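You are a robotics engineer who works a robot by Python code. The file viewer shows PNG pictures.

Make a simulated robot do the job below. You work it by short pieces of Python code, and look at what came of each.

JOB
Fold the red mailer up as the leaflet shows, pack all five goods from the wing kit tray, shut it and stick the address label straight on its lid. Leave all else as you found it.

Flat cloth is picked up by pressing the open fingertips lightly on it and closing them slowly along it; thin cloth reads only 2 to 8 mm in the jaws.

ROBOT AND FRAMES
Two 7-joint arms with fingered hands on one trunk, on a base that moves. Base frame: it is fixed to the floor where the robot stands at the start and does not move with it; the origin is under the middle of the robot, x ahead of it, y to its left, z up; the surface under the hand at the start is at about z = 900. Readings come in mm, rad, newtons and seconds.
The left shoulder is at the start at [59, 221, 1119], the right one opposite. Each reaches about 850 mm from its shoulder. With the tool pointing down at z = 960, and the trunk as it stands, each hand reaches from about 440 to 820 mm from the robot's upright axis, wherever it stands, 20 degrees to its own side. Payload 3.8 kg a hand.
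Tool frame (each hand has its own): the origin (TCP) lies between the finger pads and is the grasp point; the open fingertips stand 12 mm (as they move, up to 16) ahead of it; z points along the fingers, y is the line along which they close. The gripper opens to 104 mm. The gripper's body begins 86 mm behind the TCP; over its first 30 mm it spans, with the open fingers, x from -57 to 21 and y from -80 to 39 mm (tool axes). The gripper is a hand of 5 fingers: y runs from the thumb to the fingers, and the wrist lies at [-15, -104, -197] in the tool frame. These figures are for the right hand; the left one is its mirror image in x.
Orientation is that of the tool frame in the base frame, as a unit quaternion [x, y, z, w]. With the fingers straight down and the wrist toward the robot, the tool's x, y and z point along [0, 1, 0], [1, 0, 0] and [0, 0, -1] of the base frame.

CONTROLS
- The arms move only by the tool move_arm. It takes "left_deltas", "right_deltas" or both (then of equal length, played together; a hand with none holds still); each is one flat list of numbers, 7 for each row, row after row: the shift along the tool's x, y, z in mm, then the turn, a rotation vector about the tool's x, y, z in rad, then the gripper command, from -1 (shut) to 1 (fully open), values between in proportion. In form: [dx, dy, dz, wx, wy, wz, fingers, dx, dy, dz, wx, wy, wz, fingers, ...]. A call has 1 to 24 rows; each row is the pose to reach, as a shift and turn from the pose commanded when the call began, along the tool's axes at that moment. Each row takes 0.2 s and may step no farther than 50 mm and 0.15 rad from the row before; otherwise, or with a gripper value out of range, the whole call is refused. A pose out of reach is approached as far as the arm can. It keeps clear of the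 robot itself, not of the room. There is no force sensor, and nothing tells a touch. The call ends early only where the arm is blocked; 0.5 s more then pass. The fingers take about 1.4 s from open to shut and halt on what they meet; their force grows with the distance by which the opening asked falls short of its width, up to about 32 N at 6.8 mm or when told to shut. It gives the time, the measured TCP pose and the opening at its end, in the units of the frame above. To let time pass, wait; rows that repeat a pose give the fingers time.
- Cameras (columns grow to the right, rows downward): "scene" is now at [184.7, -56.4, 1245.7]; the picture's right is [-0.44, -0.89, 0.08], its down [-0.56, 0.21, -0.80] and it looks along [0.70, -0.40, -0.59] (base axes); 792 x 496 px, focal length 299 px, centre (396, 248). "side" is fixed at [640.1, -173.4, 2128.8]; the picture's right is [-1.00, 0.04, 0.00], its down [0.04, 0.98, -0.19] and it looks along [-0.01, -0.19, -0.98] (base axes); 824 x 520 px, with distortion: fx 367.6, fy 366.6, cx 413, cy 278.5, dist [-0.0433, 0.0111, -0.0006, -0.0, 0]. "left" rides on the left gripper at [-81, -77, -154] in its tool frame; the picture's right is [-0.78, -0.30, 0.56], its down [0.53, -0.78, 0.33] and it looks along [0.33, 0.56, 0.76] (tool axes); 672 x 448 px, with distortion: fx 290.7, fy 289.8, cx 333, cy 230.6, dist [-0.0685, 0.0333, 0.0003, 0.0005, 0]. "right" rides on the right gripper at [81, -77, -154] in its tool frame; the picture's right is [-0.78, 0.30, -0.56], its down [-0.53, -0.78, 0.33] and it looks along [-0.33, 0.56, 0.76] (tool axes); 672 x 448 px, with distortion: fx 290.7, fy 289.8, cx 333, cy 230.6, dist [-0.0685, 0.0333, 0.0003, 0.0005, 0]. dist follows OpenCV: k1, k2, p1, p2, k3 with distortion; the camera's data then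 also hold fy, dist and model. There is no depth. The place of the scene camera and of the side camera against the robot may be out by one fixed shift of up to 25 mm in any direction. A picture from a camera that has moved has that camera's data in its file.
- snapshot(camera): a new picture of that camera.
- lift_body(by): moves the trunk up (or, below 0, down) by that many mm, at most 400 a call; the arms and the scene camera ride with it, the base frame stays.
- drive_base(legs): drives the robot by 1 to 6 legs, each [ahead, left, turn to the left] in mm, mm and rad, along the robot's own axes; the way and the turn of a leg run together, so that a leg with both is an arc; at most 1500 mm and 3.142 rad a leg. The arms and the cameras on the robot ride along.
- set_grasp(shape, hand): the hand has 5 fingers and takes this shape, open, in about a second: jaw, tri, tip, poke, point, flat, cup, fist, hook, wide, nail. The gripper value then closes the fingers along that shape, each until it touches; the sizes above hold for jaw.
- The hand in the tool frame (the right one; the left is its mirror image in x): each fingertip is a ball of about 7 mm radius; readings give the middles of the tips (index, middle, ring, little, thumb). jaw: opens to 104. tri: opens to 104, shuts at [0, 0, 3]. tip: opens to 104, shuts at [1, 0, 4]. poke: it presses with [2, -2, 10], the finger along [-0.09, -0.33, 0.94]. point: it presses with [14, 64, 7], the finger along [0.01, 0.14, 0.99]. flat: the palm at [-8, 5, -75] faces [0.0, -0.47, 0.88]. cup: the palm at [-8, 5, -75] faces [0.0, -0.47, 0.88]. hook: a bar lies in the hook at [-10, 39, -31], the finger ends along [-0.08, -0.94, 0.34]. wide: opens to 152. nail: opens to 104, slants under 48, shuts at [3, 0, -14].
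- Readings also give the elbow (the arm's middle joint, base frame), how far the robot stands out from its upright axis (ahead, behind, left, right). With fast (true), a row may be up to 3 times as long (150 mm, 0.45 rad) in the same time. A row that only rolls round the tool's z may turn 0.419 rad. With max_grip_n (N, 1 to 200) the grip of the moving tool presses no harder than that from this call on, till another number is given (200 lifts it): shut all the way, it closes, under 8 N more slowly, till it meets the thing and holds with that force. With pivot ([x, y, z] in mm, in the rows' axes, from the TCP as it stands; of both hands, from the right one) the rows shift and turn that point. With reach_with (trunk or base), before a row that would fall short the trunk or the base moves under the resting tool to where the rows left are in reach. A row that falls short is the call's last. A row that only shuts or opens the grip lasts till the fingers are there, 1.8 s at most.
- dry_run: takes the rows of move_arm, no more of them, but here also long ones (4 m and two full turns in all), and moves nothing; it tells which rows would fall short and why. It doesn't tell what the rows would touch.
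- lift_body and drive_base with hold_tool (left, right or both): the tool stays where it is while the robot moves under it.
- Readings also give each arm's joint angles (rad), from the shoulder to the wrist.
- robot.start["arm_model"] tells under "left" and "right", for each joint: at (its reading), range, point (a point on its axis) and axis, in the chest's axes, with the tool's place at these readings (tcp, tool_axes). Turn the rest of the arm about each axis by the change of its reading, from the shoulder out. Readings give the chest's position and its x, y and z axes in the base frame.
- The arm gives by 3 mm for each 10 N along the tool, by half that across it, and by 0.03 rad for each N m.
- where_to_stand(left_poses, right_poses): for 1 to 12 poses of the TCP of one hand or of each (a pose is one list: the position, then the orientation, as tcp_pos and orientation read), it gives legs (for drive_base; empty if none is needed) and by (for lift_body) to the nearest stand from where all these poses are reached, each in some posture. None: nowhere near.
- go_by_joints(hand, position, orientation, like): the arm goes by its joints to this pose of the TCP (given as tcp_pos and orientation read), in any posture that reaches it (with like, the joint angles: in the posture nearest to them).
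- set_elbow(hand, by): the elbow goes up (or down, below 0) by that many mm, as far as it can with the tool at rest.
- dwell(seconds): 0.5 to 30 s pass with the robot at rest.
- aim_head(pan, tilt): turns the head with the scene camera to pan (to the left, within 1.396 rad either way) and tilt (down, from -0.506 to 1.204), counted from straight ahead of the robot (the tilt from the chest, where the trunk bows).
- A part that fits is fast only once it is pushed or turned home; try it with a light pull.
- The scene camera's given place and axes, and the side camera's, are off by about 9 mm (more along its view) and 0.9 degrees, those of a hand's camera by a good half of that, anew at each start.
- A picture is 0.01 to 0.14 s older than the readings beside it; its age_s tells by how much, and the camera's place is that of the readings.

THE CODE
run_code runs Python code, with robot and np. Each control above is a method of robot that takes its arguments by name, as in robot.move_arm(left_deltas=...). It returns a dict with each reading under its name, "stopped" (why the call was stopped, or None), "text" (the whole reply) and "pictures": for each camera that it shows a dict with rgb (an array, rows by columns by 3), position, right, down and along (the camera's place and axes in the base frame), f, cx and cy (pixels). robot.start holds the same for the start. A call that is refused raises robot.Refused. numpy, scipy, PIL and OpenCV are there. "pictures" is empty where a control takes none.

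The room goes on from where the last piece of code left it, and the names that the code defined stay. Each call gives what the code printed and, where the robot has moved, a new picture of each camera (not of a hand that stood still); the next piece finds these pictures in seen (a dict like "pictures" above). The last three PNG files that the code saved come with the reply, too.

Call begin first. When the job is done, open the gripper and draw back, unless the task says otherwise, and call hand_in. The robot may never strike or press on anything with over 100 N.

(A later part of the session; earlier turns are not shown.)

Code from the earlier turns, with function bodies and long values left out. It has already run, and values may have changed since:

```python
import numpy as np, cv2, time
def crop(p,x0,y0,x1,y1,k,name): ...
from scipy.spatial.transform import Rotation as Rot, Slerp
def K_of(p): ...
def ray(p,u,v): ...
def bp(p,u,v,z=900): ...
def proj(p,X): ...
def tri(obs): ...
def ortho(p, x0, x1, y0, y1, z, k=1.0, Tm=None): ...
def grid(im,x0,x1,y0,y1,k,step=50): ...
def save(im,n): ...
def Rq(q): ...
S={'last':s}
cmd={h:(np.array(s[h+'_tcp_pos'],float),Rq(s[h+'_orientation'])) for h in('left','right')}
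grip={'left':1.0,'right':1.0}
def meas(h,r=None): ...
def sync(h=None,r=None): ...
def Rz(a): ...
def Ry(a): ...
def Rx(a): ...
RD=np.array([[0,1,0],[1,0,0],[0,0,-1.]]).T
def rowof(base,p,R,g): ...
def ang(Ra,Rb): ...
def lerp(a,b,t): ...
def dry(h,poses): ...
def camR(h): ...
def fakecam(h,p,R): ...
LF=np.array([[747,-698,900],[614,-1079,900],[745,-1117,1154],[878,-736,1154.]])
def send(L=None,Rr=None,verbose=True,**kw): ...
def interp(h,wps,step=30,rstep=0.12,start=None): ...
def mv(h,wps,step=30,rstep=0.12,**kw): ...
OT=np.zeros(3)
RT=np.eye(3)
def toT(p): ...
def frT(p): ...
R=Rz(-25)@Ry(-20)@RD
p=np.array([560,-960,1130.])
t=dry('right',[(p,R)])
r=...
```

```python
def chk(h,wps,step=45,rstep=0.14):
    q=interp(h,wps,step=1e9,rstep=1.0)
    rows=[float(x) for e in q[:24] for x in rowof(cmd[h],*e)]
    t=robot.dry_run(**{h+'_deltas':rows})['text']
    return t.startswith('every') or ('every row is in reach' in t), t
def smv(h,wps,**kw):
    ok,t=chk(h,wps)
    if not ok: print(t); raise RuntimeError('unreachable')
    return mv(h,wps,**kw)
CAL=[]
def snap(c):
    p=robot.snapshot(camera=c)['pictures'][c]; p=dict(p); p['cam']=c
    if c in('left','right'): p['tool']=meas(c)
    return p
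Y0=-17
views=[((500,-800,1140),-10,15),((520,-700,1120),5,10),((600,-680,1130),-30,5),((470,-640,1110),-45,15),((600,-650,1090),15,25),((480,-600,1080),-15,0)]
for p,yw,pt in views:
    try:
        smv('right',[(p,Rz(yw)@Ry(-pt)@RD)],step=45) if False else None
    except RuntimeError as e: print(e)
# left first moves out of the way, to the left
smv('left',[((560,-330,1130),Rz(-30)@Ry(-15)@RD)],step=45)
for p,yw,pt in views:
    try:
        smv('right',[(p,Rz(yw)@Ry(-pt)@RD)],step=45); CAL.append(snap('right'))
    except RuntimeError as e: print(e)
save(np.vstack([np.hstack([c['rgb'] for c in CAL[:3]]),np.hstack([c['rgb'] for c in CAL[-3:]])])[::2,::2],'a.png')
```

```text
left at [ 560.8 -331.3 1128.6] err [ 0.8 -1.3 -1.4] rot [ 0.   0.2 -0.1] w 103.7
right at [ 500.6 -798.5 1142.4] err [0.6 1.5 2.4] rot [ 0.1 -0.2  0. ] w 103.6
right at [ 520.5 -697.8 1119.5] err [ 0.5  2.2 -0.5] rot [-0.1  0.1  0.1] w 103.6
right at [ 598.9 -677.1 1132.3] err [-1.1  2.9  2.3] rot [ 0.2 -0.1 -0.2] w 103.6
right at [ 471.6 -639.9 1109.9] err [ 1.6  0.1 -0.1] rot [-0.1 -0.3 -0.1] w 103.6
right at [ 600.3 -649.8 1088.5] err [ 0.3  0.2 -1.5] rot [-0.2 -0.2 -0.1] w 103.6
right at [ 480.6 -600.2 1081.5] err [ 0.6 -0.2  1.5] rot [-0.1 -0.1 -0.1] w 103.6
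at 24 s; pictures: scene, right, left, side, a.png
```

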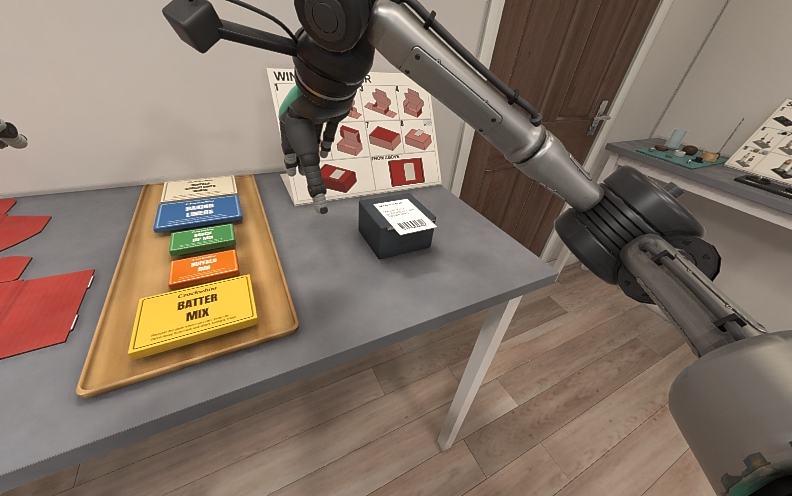

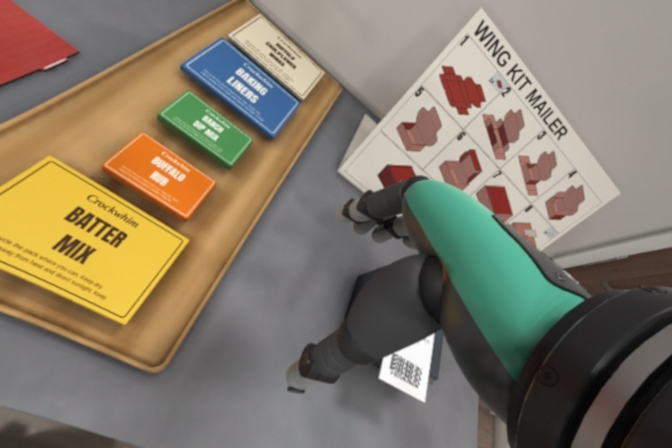

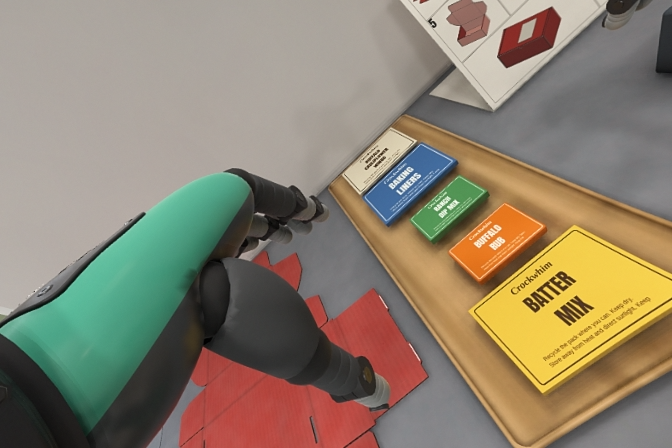

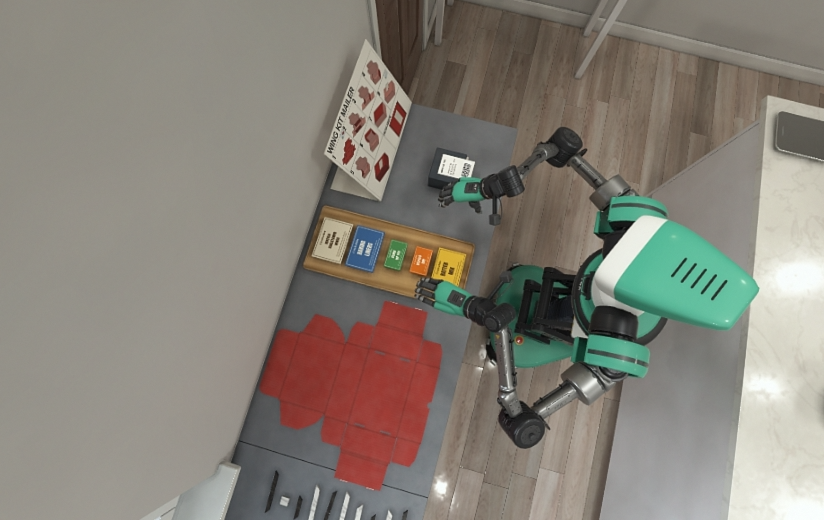

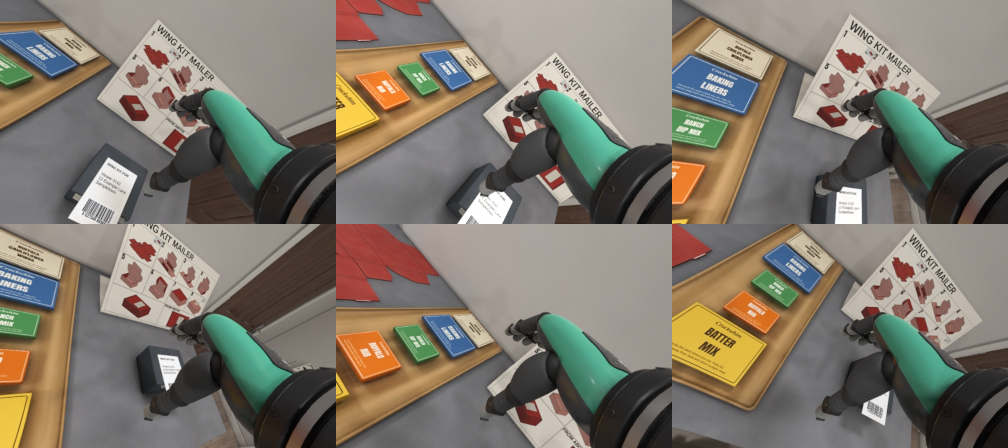

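```python
smv('right',[((330,-930,1170),Rz(-25)@Ry(-15)@RD)],step=45)
CAL.append(snap('left'))
views=[((620,-420,1120),-10,15),((560,-380,1090),-45,10),((660,-520,1120),-35,20),((640,-620,1130),-45,30),((520,-520,1130),-20,25),((500,-400,1110),0,15)]
n0=len(CAL)
for p,yw,pt in views:
    try:
        smv('left',[(p,Rz(yw)@Ry(-pt)@RD)],step=45); CAL.append(snap('left'))
    except RuntimeError as e: print(e)
CAL.append(snap('scene')); CAL.append(snap('side'))
L=CAL[n0:-2]
while len(L)<6: L=L+L[-1:]
save(np.vstack([np.hstack([c['rgb'] for c in L[:3]]),np.hstack([c['rgb'] for c in L[3:6]])])[::2,::2],'a.png')
```

```text
right at [ 329.6 -932.1 1172.1] err [-0.4 -2.1  2.1] rot [-0.1  0.1  0. ] w 103.6
left at [ 620.7 -419.5 1121. ] err [0.7 0.5 1. ] rot [ 0.  -0.  -0.1] w 103.7
left at [ 561.2 -378.  1090.6] err [1.2 2.  0.6] rot [-0.2 -0.  -0. ] w 103.7
left at [ 660.1 -520.  1122.1] err [0.1 0.  2.1] rot [ 0.1  0.2 -0.1] w 103.8
left at [ 640.7 -620.6 1132.3] err [ 0.7 -0.6  2.3] rot [0.1 0.1 0.3] w 103.8
left at [ 520.7 -522.1 1130. ] err [ 0.7 -2.1  0. ] rot [-0.3 -0.1 -0.2] w 103.8
left at [ 500.4 -401.1 1109.6] err [ 0.4 -1.1 -0.4] rot [-0.2  0.  -0. ] w 103.8
at 35 s; pictures: scene, right, left, side, a.png
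```

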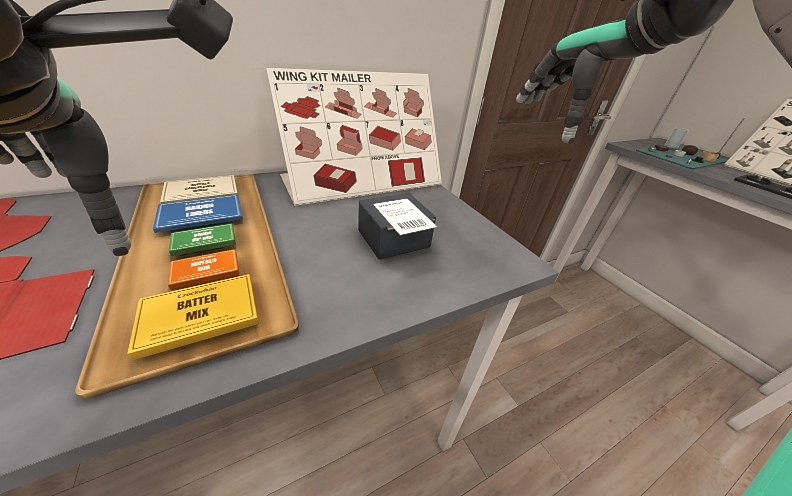

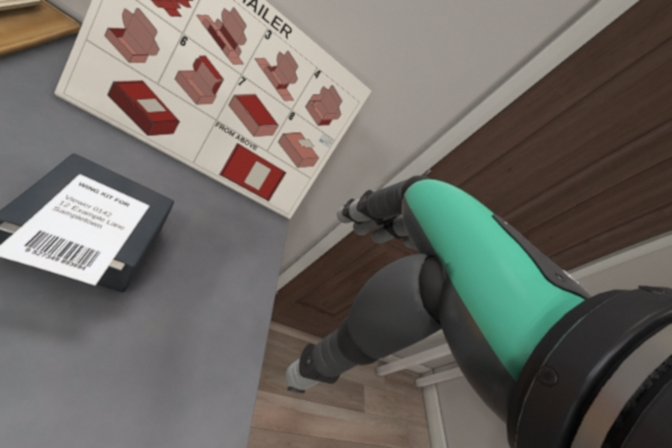

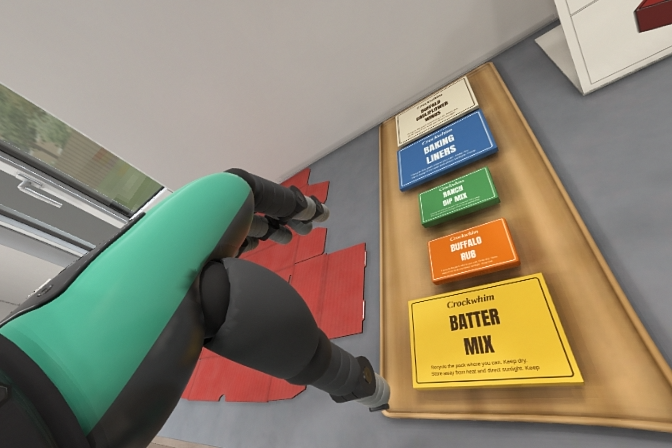

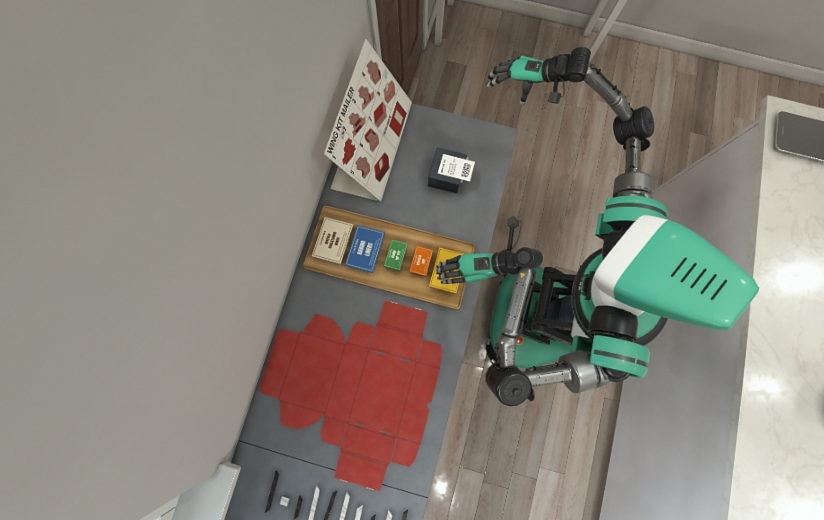

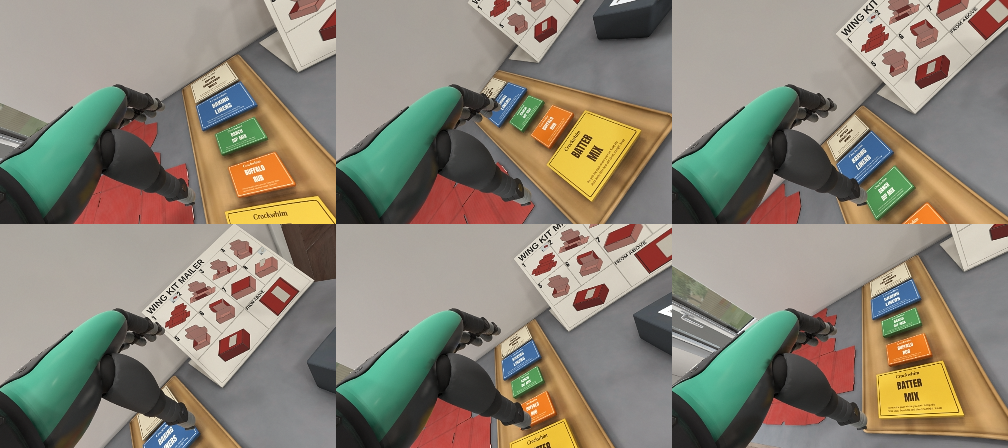

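```python
from scipy.optimize import least_squares
def planeimg(p,o,ex,ey,W,H,k):
    a,b=np.meshgrid(np.arange(W)/k,np.arange(H)/k)
    P=o+a.ravel()[:,None]*ex+b.ravel()[:,None]*ey
    d=(P-p['position']); zc=d@p['along']; rr=np.hypot(d@p['right'],d@p['down'])/np.maximum(zc,1e-6)
    uv=proj(p,P).reshape(H,W,2).astype(np.float32)
    bad=((zc<20)|(rr>1.75)).reshape(H,W); uv[bad]=-10
    im=cv2.remap(p['rgb'],uv[...,0],uv[...,1],cv2.INTER_CUBIC)
    return im,uv
ex=Rz(-17)@np.array([0,-1,0.]); ey=Rz(-17)@np.array([-1,0,0.])
e1=(LF[2]-LF[3]);e1/=np.linalg.norm(e1); e2=LF[0]-LF[3]; e2-=e1*(e1@e2); e2/=np.linalg.norm(e2)
planes=[(np.array([1020,-440,932.]),ex,ey,330,850,1.4),(LF[3]-20*e1-20*e2,e1,e2,620,470,1.4)]
tracks=[]
for pl in planes:
    ims=[planeimg(c,*pl) for c in CAL]
    gs=[cv2.GaussianBlur(cv2.cvtColor(i[0],cv2.COLOR_RGB2GRAY),(0,0),1.2) for i in ims]
    refs=[12,7,9] if pl is planes[0] else [10,0]
    for ref in refs:
        g=gs[ref]; m=cv2.erode((ims[ref][0].sum(2)>0).astype(np.uint8),np.ones((45,45)))
        pts=cv2.goodFeaturesToTrack(g,70,0.05,18,mask=m,blockSize=9)
        for x,y in pts[:,0].astype(int):
            w=18;sr=28
            if x<w or y<w or x>=g.shape[1]-w or y>=g.shape[0]-w: continue
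            t=g[y-w:y+w+1,x-w:x+w+1]; tr=[(ref,*ims[ref][1][y,x])]
            for j,gj in enumerate(gs):
                if j==ref: continue
                x0,y0=max(0,x-w-sr),max(0,y-w-sr)
                res=cv2.matchTemplate(gj[y0:y+w+sr+1,x0:x+w+sr+1],t,cv2.TM_CCOEFF_NORMED)
                _,mx,_,(a,b)=cv2.minMaxLoc(res)
                if mx>0.88 and 0<a<res.shape[1]-1 and 0<b<res.shape[0]-1:
                    da=0.5*(res[b,a-1]-res[b,a+1])/(res[b,a-1]-2*mx+res[b,a+1]-1e-9); db=0.5*(res[b-1,a]-res[b+1,a])/(res[b-1,a]-2*mx+res[b+1,a]-1e-9)
                    P=pl[0]+(x0+a+da+w)/pl[5]*pl[1]+(y0+b+db+w)/pl[5]*pl[2]
                    u=proj(CAL[j],P)[0]
                    if 3<u[0]<CAL[j]['rgb'].shape[1]-3 and 3<u[1]<CAL[j]['rgb'].shape[0]-3: tr.append((j,*u))
            if len(tr)>=4: tracks.append(tr)
print(len(tracks),np.bincount([o[0] for t in tracks for o in t]))
OFF={c:np.zeros(6) for c in('left','right','scene','side')}
def corr(p,off=None,cam=None):
    off=OFF[cam or p['cam']] if off is None else off
    M=np.stack([p['right'],p['down'],p['along']],1); U,_,V=np.linalg.svd(M); M=U@V
    q=dict(p); q['position']=np.array(p['position'],float)+M@off[:3]; M=M@Rot.from_rotvec(off[3:]*1e-3).as_matrix()
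    q['right'],q['down'],q['along']=M[:,0],M[:,1],M[:,2]; return q
cams=['left','right','scene','side']
def ba(CAL,tracks,iters=4):
    X=np.array([tri([(CAL[j],u,v) for j,u,v in t])[0] for t in tracks])
    ob=np.array([(i,j,u,v) for i,t in enumerate(tracks) for j,u,v in t])
    nI=len(CAL)
    from scipy.sparse import lil_matrix
    def f(x):
        off=x[:24].reshape(4,6); per=x[24:24+6*nI].reshape(nI,6); Xs=x[24+6*nI:].reshape(-1,3)
        res=np.zeros((len(ob),2))
        for j,c in enumerate(CAL):
            m=ob[:,1]==j
            if m.any(): res[m]=proj(corr(c,off[cams.index(c['cam'])]+per[j]),Xs[ob[m,0].astype(int)])-ob[m,2:]
        return np.r_[res.ravel()/0.5,(off/np.array([[4,4,4,8,8,8]]*2+[[12,12,12,12,12,12]]*2)).ravel(),(per/np.array([.6,.6,.6,2,2,2])).ravel()]
    x0=np.r_[np.zeros(24+6*nI),X.ravel()]
    sp=lil_matrix((2*len(ob)+24+6*nI,len(x0)),dtype=int)
    for k,(i,j,u,v) in enumerate(ob):
        i=int(i);j=int(j);c=cams.index(CAL[j]['cam'])
        sp[2*k:2*k+2,6*c:6*c+6]=1; sp[2*k:2*k+2,24+6*j:30+6*j]=1; sp[2*k:2*k+2,24+6*nI+3*i:27+6*nI+3*i]=1
    for k in range(24+6*nI): sp[2*len(ob)+k,k]=1
    def rho(z):
        n=2*len(ob); out=np.empty((3,len(z))); t=1+z/4
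        out[0]=4*np.log(t);out[1]=1/t;out[2]=-1/t**2/4
        out[0,n:]=z[n:];out[1,n:]=1;out[2,n:]=0
        return out
    r=least_squares(f,x0,jac_sparsity=sp,loss='soft_l1',f_scale=2,x_scale='jac',max_nfev=40)
    r=least_squares(f,r.x,jac_sparsity=sp,loss=rho,x_scale='jac',max_nfev=40)
    print('median res',np.median(np.abs(r.fun[:2*len(ob)]))*0.5)
    return r.x[:24].reshape(4,6),r.x[24:24+6*nI].reshape(nI,6),r.x[24+6*nI:].reshape(-1,3)
t0=time.time(); off,per,X=ba(CAL,tracks); print(time.time()-t0); print(off); print(per.round(1))
```

```text
275 [202 171 220 194 123 229 174 154 146 203 143 218 162 164 199]
median res 0.05049785820710895
12.60783839225769
[[ -1.647   0.18   12.256   2.789  -3.769  10.741]
 [  1.319   0.358  -5.395  -1.751  -0.111   6.729]
 [  2.181  -5.989 -13.373  -1.812  17.319   1.266]
 [ -3.165  -6.392 -19.129   1.433   1.575  -4.052]]
[[-0.1 -0.4 -1.5  0.2 -1.3 -1.1]
 [ 0.2 -0.1  0.6 -0.1 -0.6  1.5]
 [-0.1 -0.4 -0.3  0.3  0.4 -2.1]
 [ 0.1 -0.1  0.6 -2.2 -0.5 -0.7]
 [-0.3  0.7 -0.7  0.3  1.3  1. ]
 [ 0.2  0.3  1.   1.4  0.9  1.7]
 [ 0.1  0.8  0.4 -0.3 -0.6  0.7]
 [-0.4  0.   0.  -0.4 -0.9  1.6]
 [ 0.4 -0.1 -0.3  1.3 -0.2 -0.3]
 [-0.3 -0.1 -0.7 -0.   0.5  2.1]
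 [ 0.1  0.3 -0.1 -0.4  1.1 -1.7]
 [-0.1 -1.1  0.8  0.7 -1.8  0. ]
 [ 0.1 -0.   0.2 -0.4  1.5 -1.4]
 [-0.  -0.  -0.  -0.1  0.4  0.1]
 [ 0.  -0.  -0.   0.1  0.  -0.1]]
at 35 s; pictures: none, as the robot has not moved
```

```python
for i,c in enumerate(cams): OFF[c]=off[i]
def snap(c):
    p=dict(robot.snapshot(camera=c)['pictures'][c]); p['cam']=c
    raw=p; p=corr(p); p['raw']=raw; return p
def sn(c): 
    p=dict(seen[c]); p['cam']=c; return corr(p)
def tips(h,r=None):
    r=r or S['last']; p,R=meas(h,r); return p+np.array(r[h+'_fingertips'])@R.T
outs=[]
for h in('left','right'):
    p=snap(h); im=cv2.resize(p['rgb'],None,fx=3,fy=3,interpolation=cv2.INTER_CUBIC)
    for q,col in((p,(255,0,0)),(p['raw'],(0,0,255))):
        for X_ in tips(h):
            u=proj(q,X_)[0]; d=(X_-q['position'])@q['along']
            cv2.circle(im,(int(u[0]*3+1),int(u[1]*3+1)),int(3*7*290/d),col,1)
    outs.append(im[500:1300,750:1250])
save(np.hstack(outs),'a.png')
CC=[corr(c,OFF[c['cam']]+per[j]) for j,c in enumerate(CAL)]
XL=X[[t[0][0] in(10,0) for t in tracks]]
c0=np.median(XL,0); n=np.linalg.svd(XL-c0)[2][2]
for it in range(5):
    d=(XL-c0)@n; m=np.abs(d-np.median(d))<max(1,np.percentile(np.abs(d),70)); c0=XL[m].mean(0); n=np.linalg.svd(XL[m]-c0)[2][2]
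print(c0,n)
e1=np.cross(n,[0,0,1.]); e1/=np.linalg.norm(e1); 
if e1[1]>0:e1=-e1
e2=np.cross(n,e1); 
if e2[2]>0:e2=-e2
LO=LF[3]-n*((LF[3]-c0)@n)-30*e1-20*e2; LE=(LO,e1,e2)
save(planeimg(CC[10],LO,e1,e2,1400,1000,3)[0],'b.png')
XG=X[[t[0][0] not in(10,0) for t in tracks]]
print(XG[np.argsort(XG[:,0])][::4].round(1))
```

```text
[ 789.76  -869.859 1075.918] [-0.825  0.261  0.502]
[[ 490.7 -360.   928.4]
 [ 511.2 -426.8  928.6]
 [ 535.9 -431.5  928.4]
 [ 563.9 -508.8  926.8]
 [ 591.7 -425.   924.5]
 [ 600.1 -467.1  927.6]
 [ 612.2 -476.1  927.7]
 [ 650.7 -536.3  926.1]
 [ 675.  -509.3  926.5]
 [ 684.9 -448.2  918.6]
 [ 695.5 -513.6  926.7]
 [ 702.2 -492.8  926.6]
 [ 707.8 -508.1  926.7]
 [ 744.1 -559.9  923.7]
 [ 753.3 -531.5  923.7]
 [ 771.1 -540.3  923.4]
 [ 775.3 -482.8  924. ]
 [ 781.9 -503.9  923.6]
 [ 792.1 -512.6  923.5]
 [ 794.8 -549.9  923.4]
 [ 803.7 -523.   923.8]
 [ 808.  -548.2  923.6]
 [ 816.4 -521.7  923.8]
 [ 818.8 -560.5  923.5]
 [ 826.2 -547.5  923.5]
 [ 828.8 -533.2  924. ]
 [ 849.3 -585.8  920.4]
 [ 870.7 -572.4  920.4]
 [ 881.5 -479.3  920.1]
 [ 887.4 -521.3  920.4]
 [ 898.4 -546.5  920.4]
 [ 903.5 -590.2  920.5]
 [ 904.8 -560.   920.6]
 [ 915.2 -581.5  920.7]
 [ 919.4 -568.4  920.7]
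 [ 923.6 -584.   920.6]
 [ 933.7 -552.9  920.4]
 [ 937.5 -618.7  923.5]
 [ 943.8 -566.8  920.7]
 [ 947.5 -549.6  920.9]
 [ 977.5 -508.7  921.1]]
at 35 s; pictures: a.png, b.png
```

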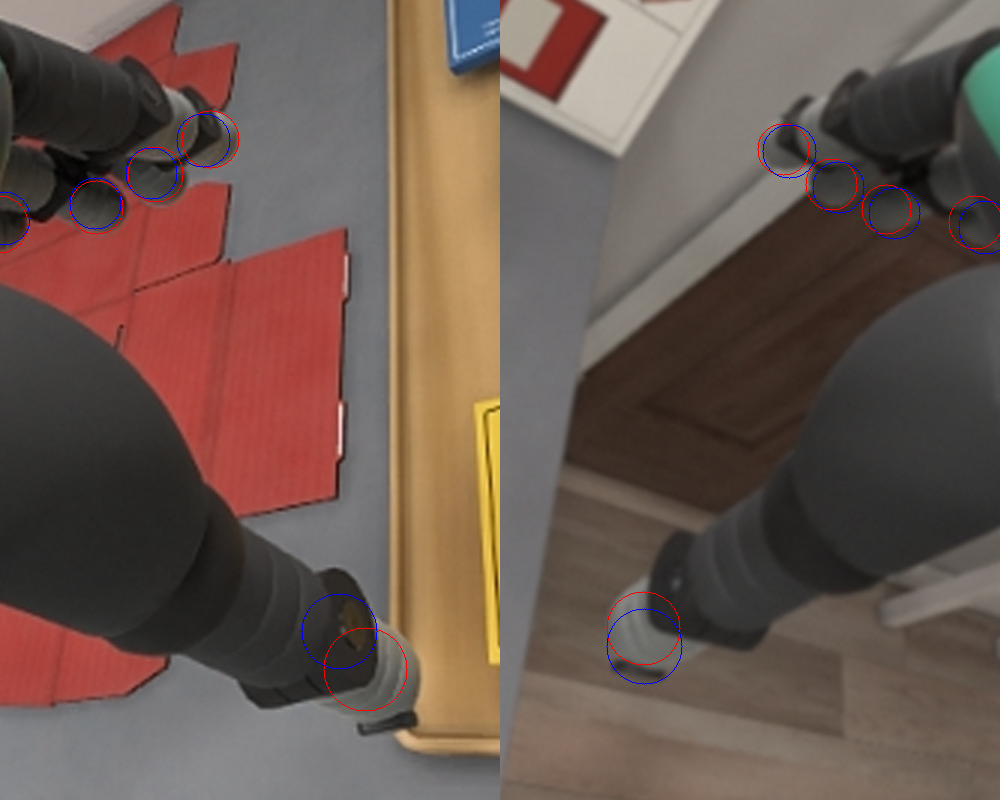

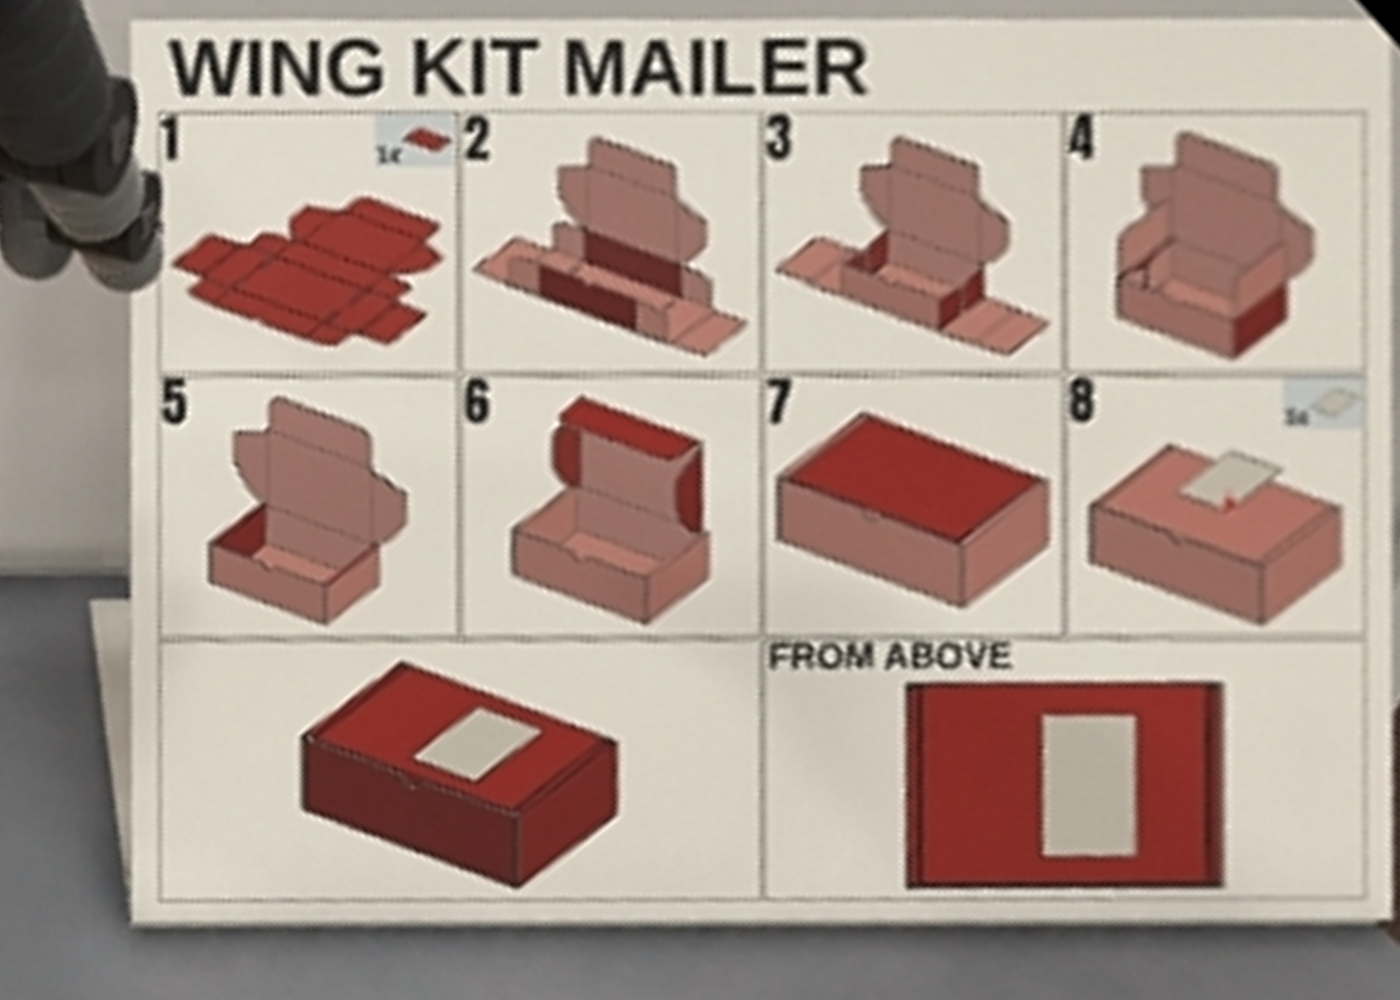

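```python
OT=np.array([745,-40,0.]); RT=Rz(-16.5)
def TR(yaw=0,pitch=0,roll=0): # tool orientation in table frame: down, pitched forward, rolled about the ahead axis, then yawed
    return RT@Rz(yaw)@Rx(roll)@Ry(-pitch)@RD
smv('right',[((400,-740,1130),TR(10,15))],step=45)
smv('left',[((540,-260,1130),TR(-10,15))],step=45)
r=robot.drive_base(legs=[[0,470,0.008]]); sync(r=r)
r=robot.aim_head(pan=0,tilt=0.55); sync(r=r)
print(r['text'])
print(toT(list(r['robot x, y, heading'][:2])+[0]))
def orthoT(p,x0,x1,y0,y1,z,k,step=50):
    im=ortho(p,x0,x1,y0,y1,z,k,Tm=frT)
    return grid(im,x0,x1,y0,y1,k,step) if step else im
save(orthoT(snap('side'),-280,450,-400,400,902,1.5),'a.png')
```

```text
right at [-132.9 -768.5 1131.4] err [-0.9  0.7  1.4] rot [ 0.  -0.2 -0. ] w 103.6
left at [-134.9 -267.8 1128. ] err [-0.8  1.3 -2. ] rot [-0.1  0.1  0. ] w 103.8
time_s: 42.0
left_tcp_pos: [676.1, 191.0, 1127.8]
left_orientation: [0.841, 0.525, 0.069, 0.111]
left_width: 103.8
left_shape: jaw
left_fingertips: [[-6.5, 57.4, 2.7], [11.0, 59.3, 3.3], [28.3, 59.6, -0.1], [43.2, 56.9, -19.0], [0.3, -58.6, 1.4]]
left_joint angles: [1.721, 1.196, -1.016, 2.136, 1.232, -1.372, 0.757]
left_elbow: [439.9, 544.3, 1143.0]
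right_tcp_pos: [537.3, -289.4, 1132.8]
right_orientation: [0.737, 0.663, 0.088, 0.098]
right_width: 103.6
right_shape: jaw
right_fingertips: [[5.9, 57.9, 3.0], [-11.6, 58.8, 4.3], [-27.7, 59.1, 0.0], [-42.8, 57.1, -18.8], [0.3, -59.2, 1.6]]
right_joint angles: [1.429, 1.325, -0.7, 2.047, 1.333, -1.314, 0.496]
right_elbow: [123.4, -385.8, 1116.7]
trunk travel left (down, up): [-207.0, 250.0]
robot x, y, heading: [123.6, 135.6, -0.287]
stands out: [592.0, 351.0, 558.0, 573.0]
chest position: [139.5, 129.7, 1132.2]
chest axes: [[0.945, -0.2832, -0.1637], [0.2871, 0.9579, 0.0], [0.1568, -0.0469, 0.9865]]
head pan, tilt: [0.002, 0.55]
[-645.684   -8.118    0.   ]
at 42 s; pictures: scene, right, left, side, a.png
```

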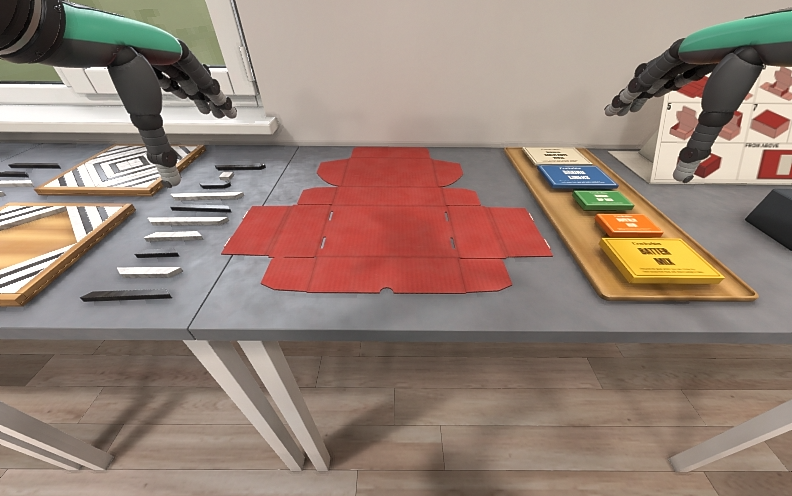

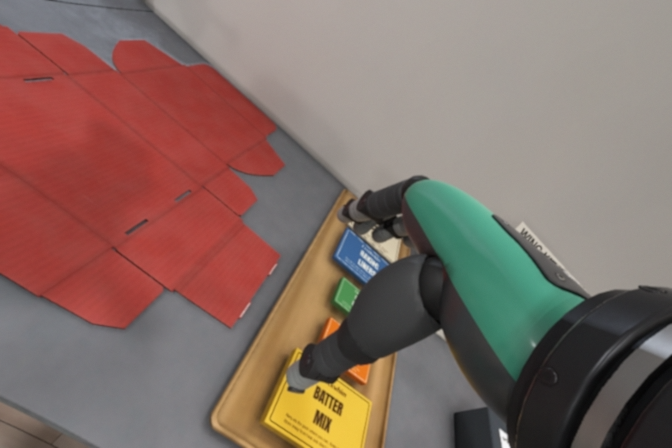

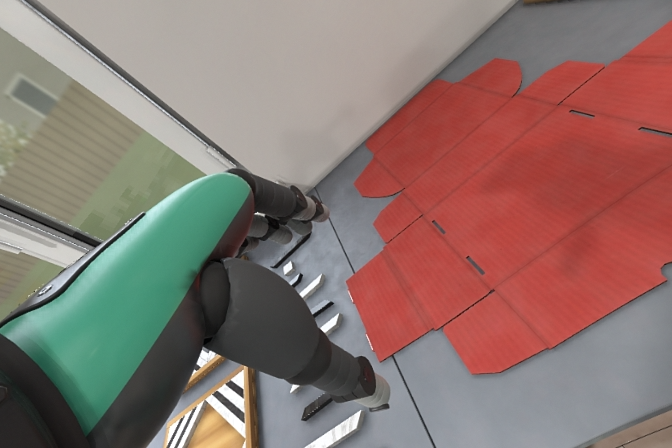

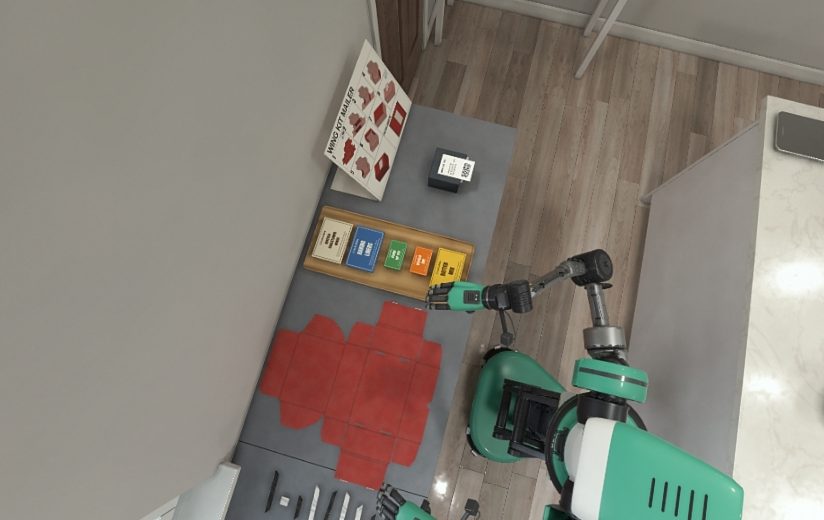

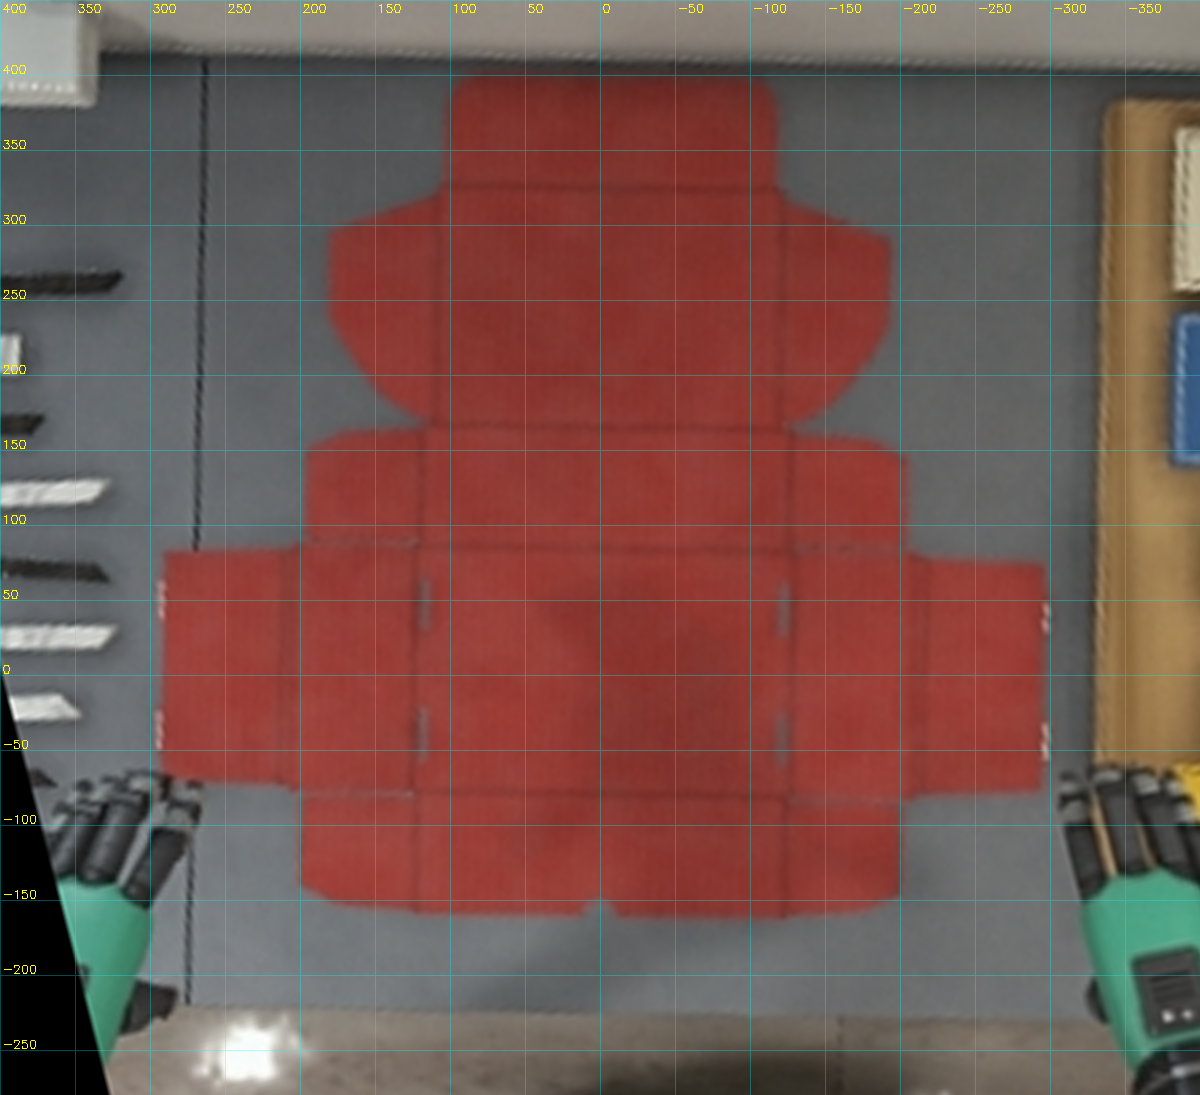

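```python
OT=frT([2,-1.5,0]); RT=Rz(-17.3)
smv('left',[(frT([-20,200,1110]),TR(-15,10))],step=45)
smv('right',[(frT([-20,-200,1110]),TR(15,10))],step=45)
pl,pr,ps=snap('left'),snap('right'),snap('scene')
save(orthoT(pl,-180,420,-320,320,903,2),'a.png')
save(orthoT(pr,-180,420,-320,320,903,2),'b.png')
save(orthoT(ps,-180,420,-320,320,903,2),'c.png')
```

```text
left at [ -21.8  201.2 1112.6] err [-1.8  1.2  2.6] rot [-0.1  0.4 -0.1] w 103.8
right at [ -17.6 -199.7 1108.8] err [ 2.4  0.3 -1.2] rot [-0.1 -0.1 -0.1] w 103.6
at 45 s; pictures: scene, right, left, side, a.png, b.png, c.png
```

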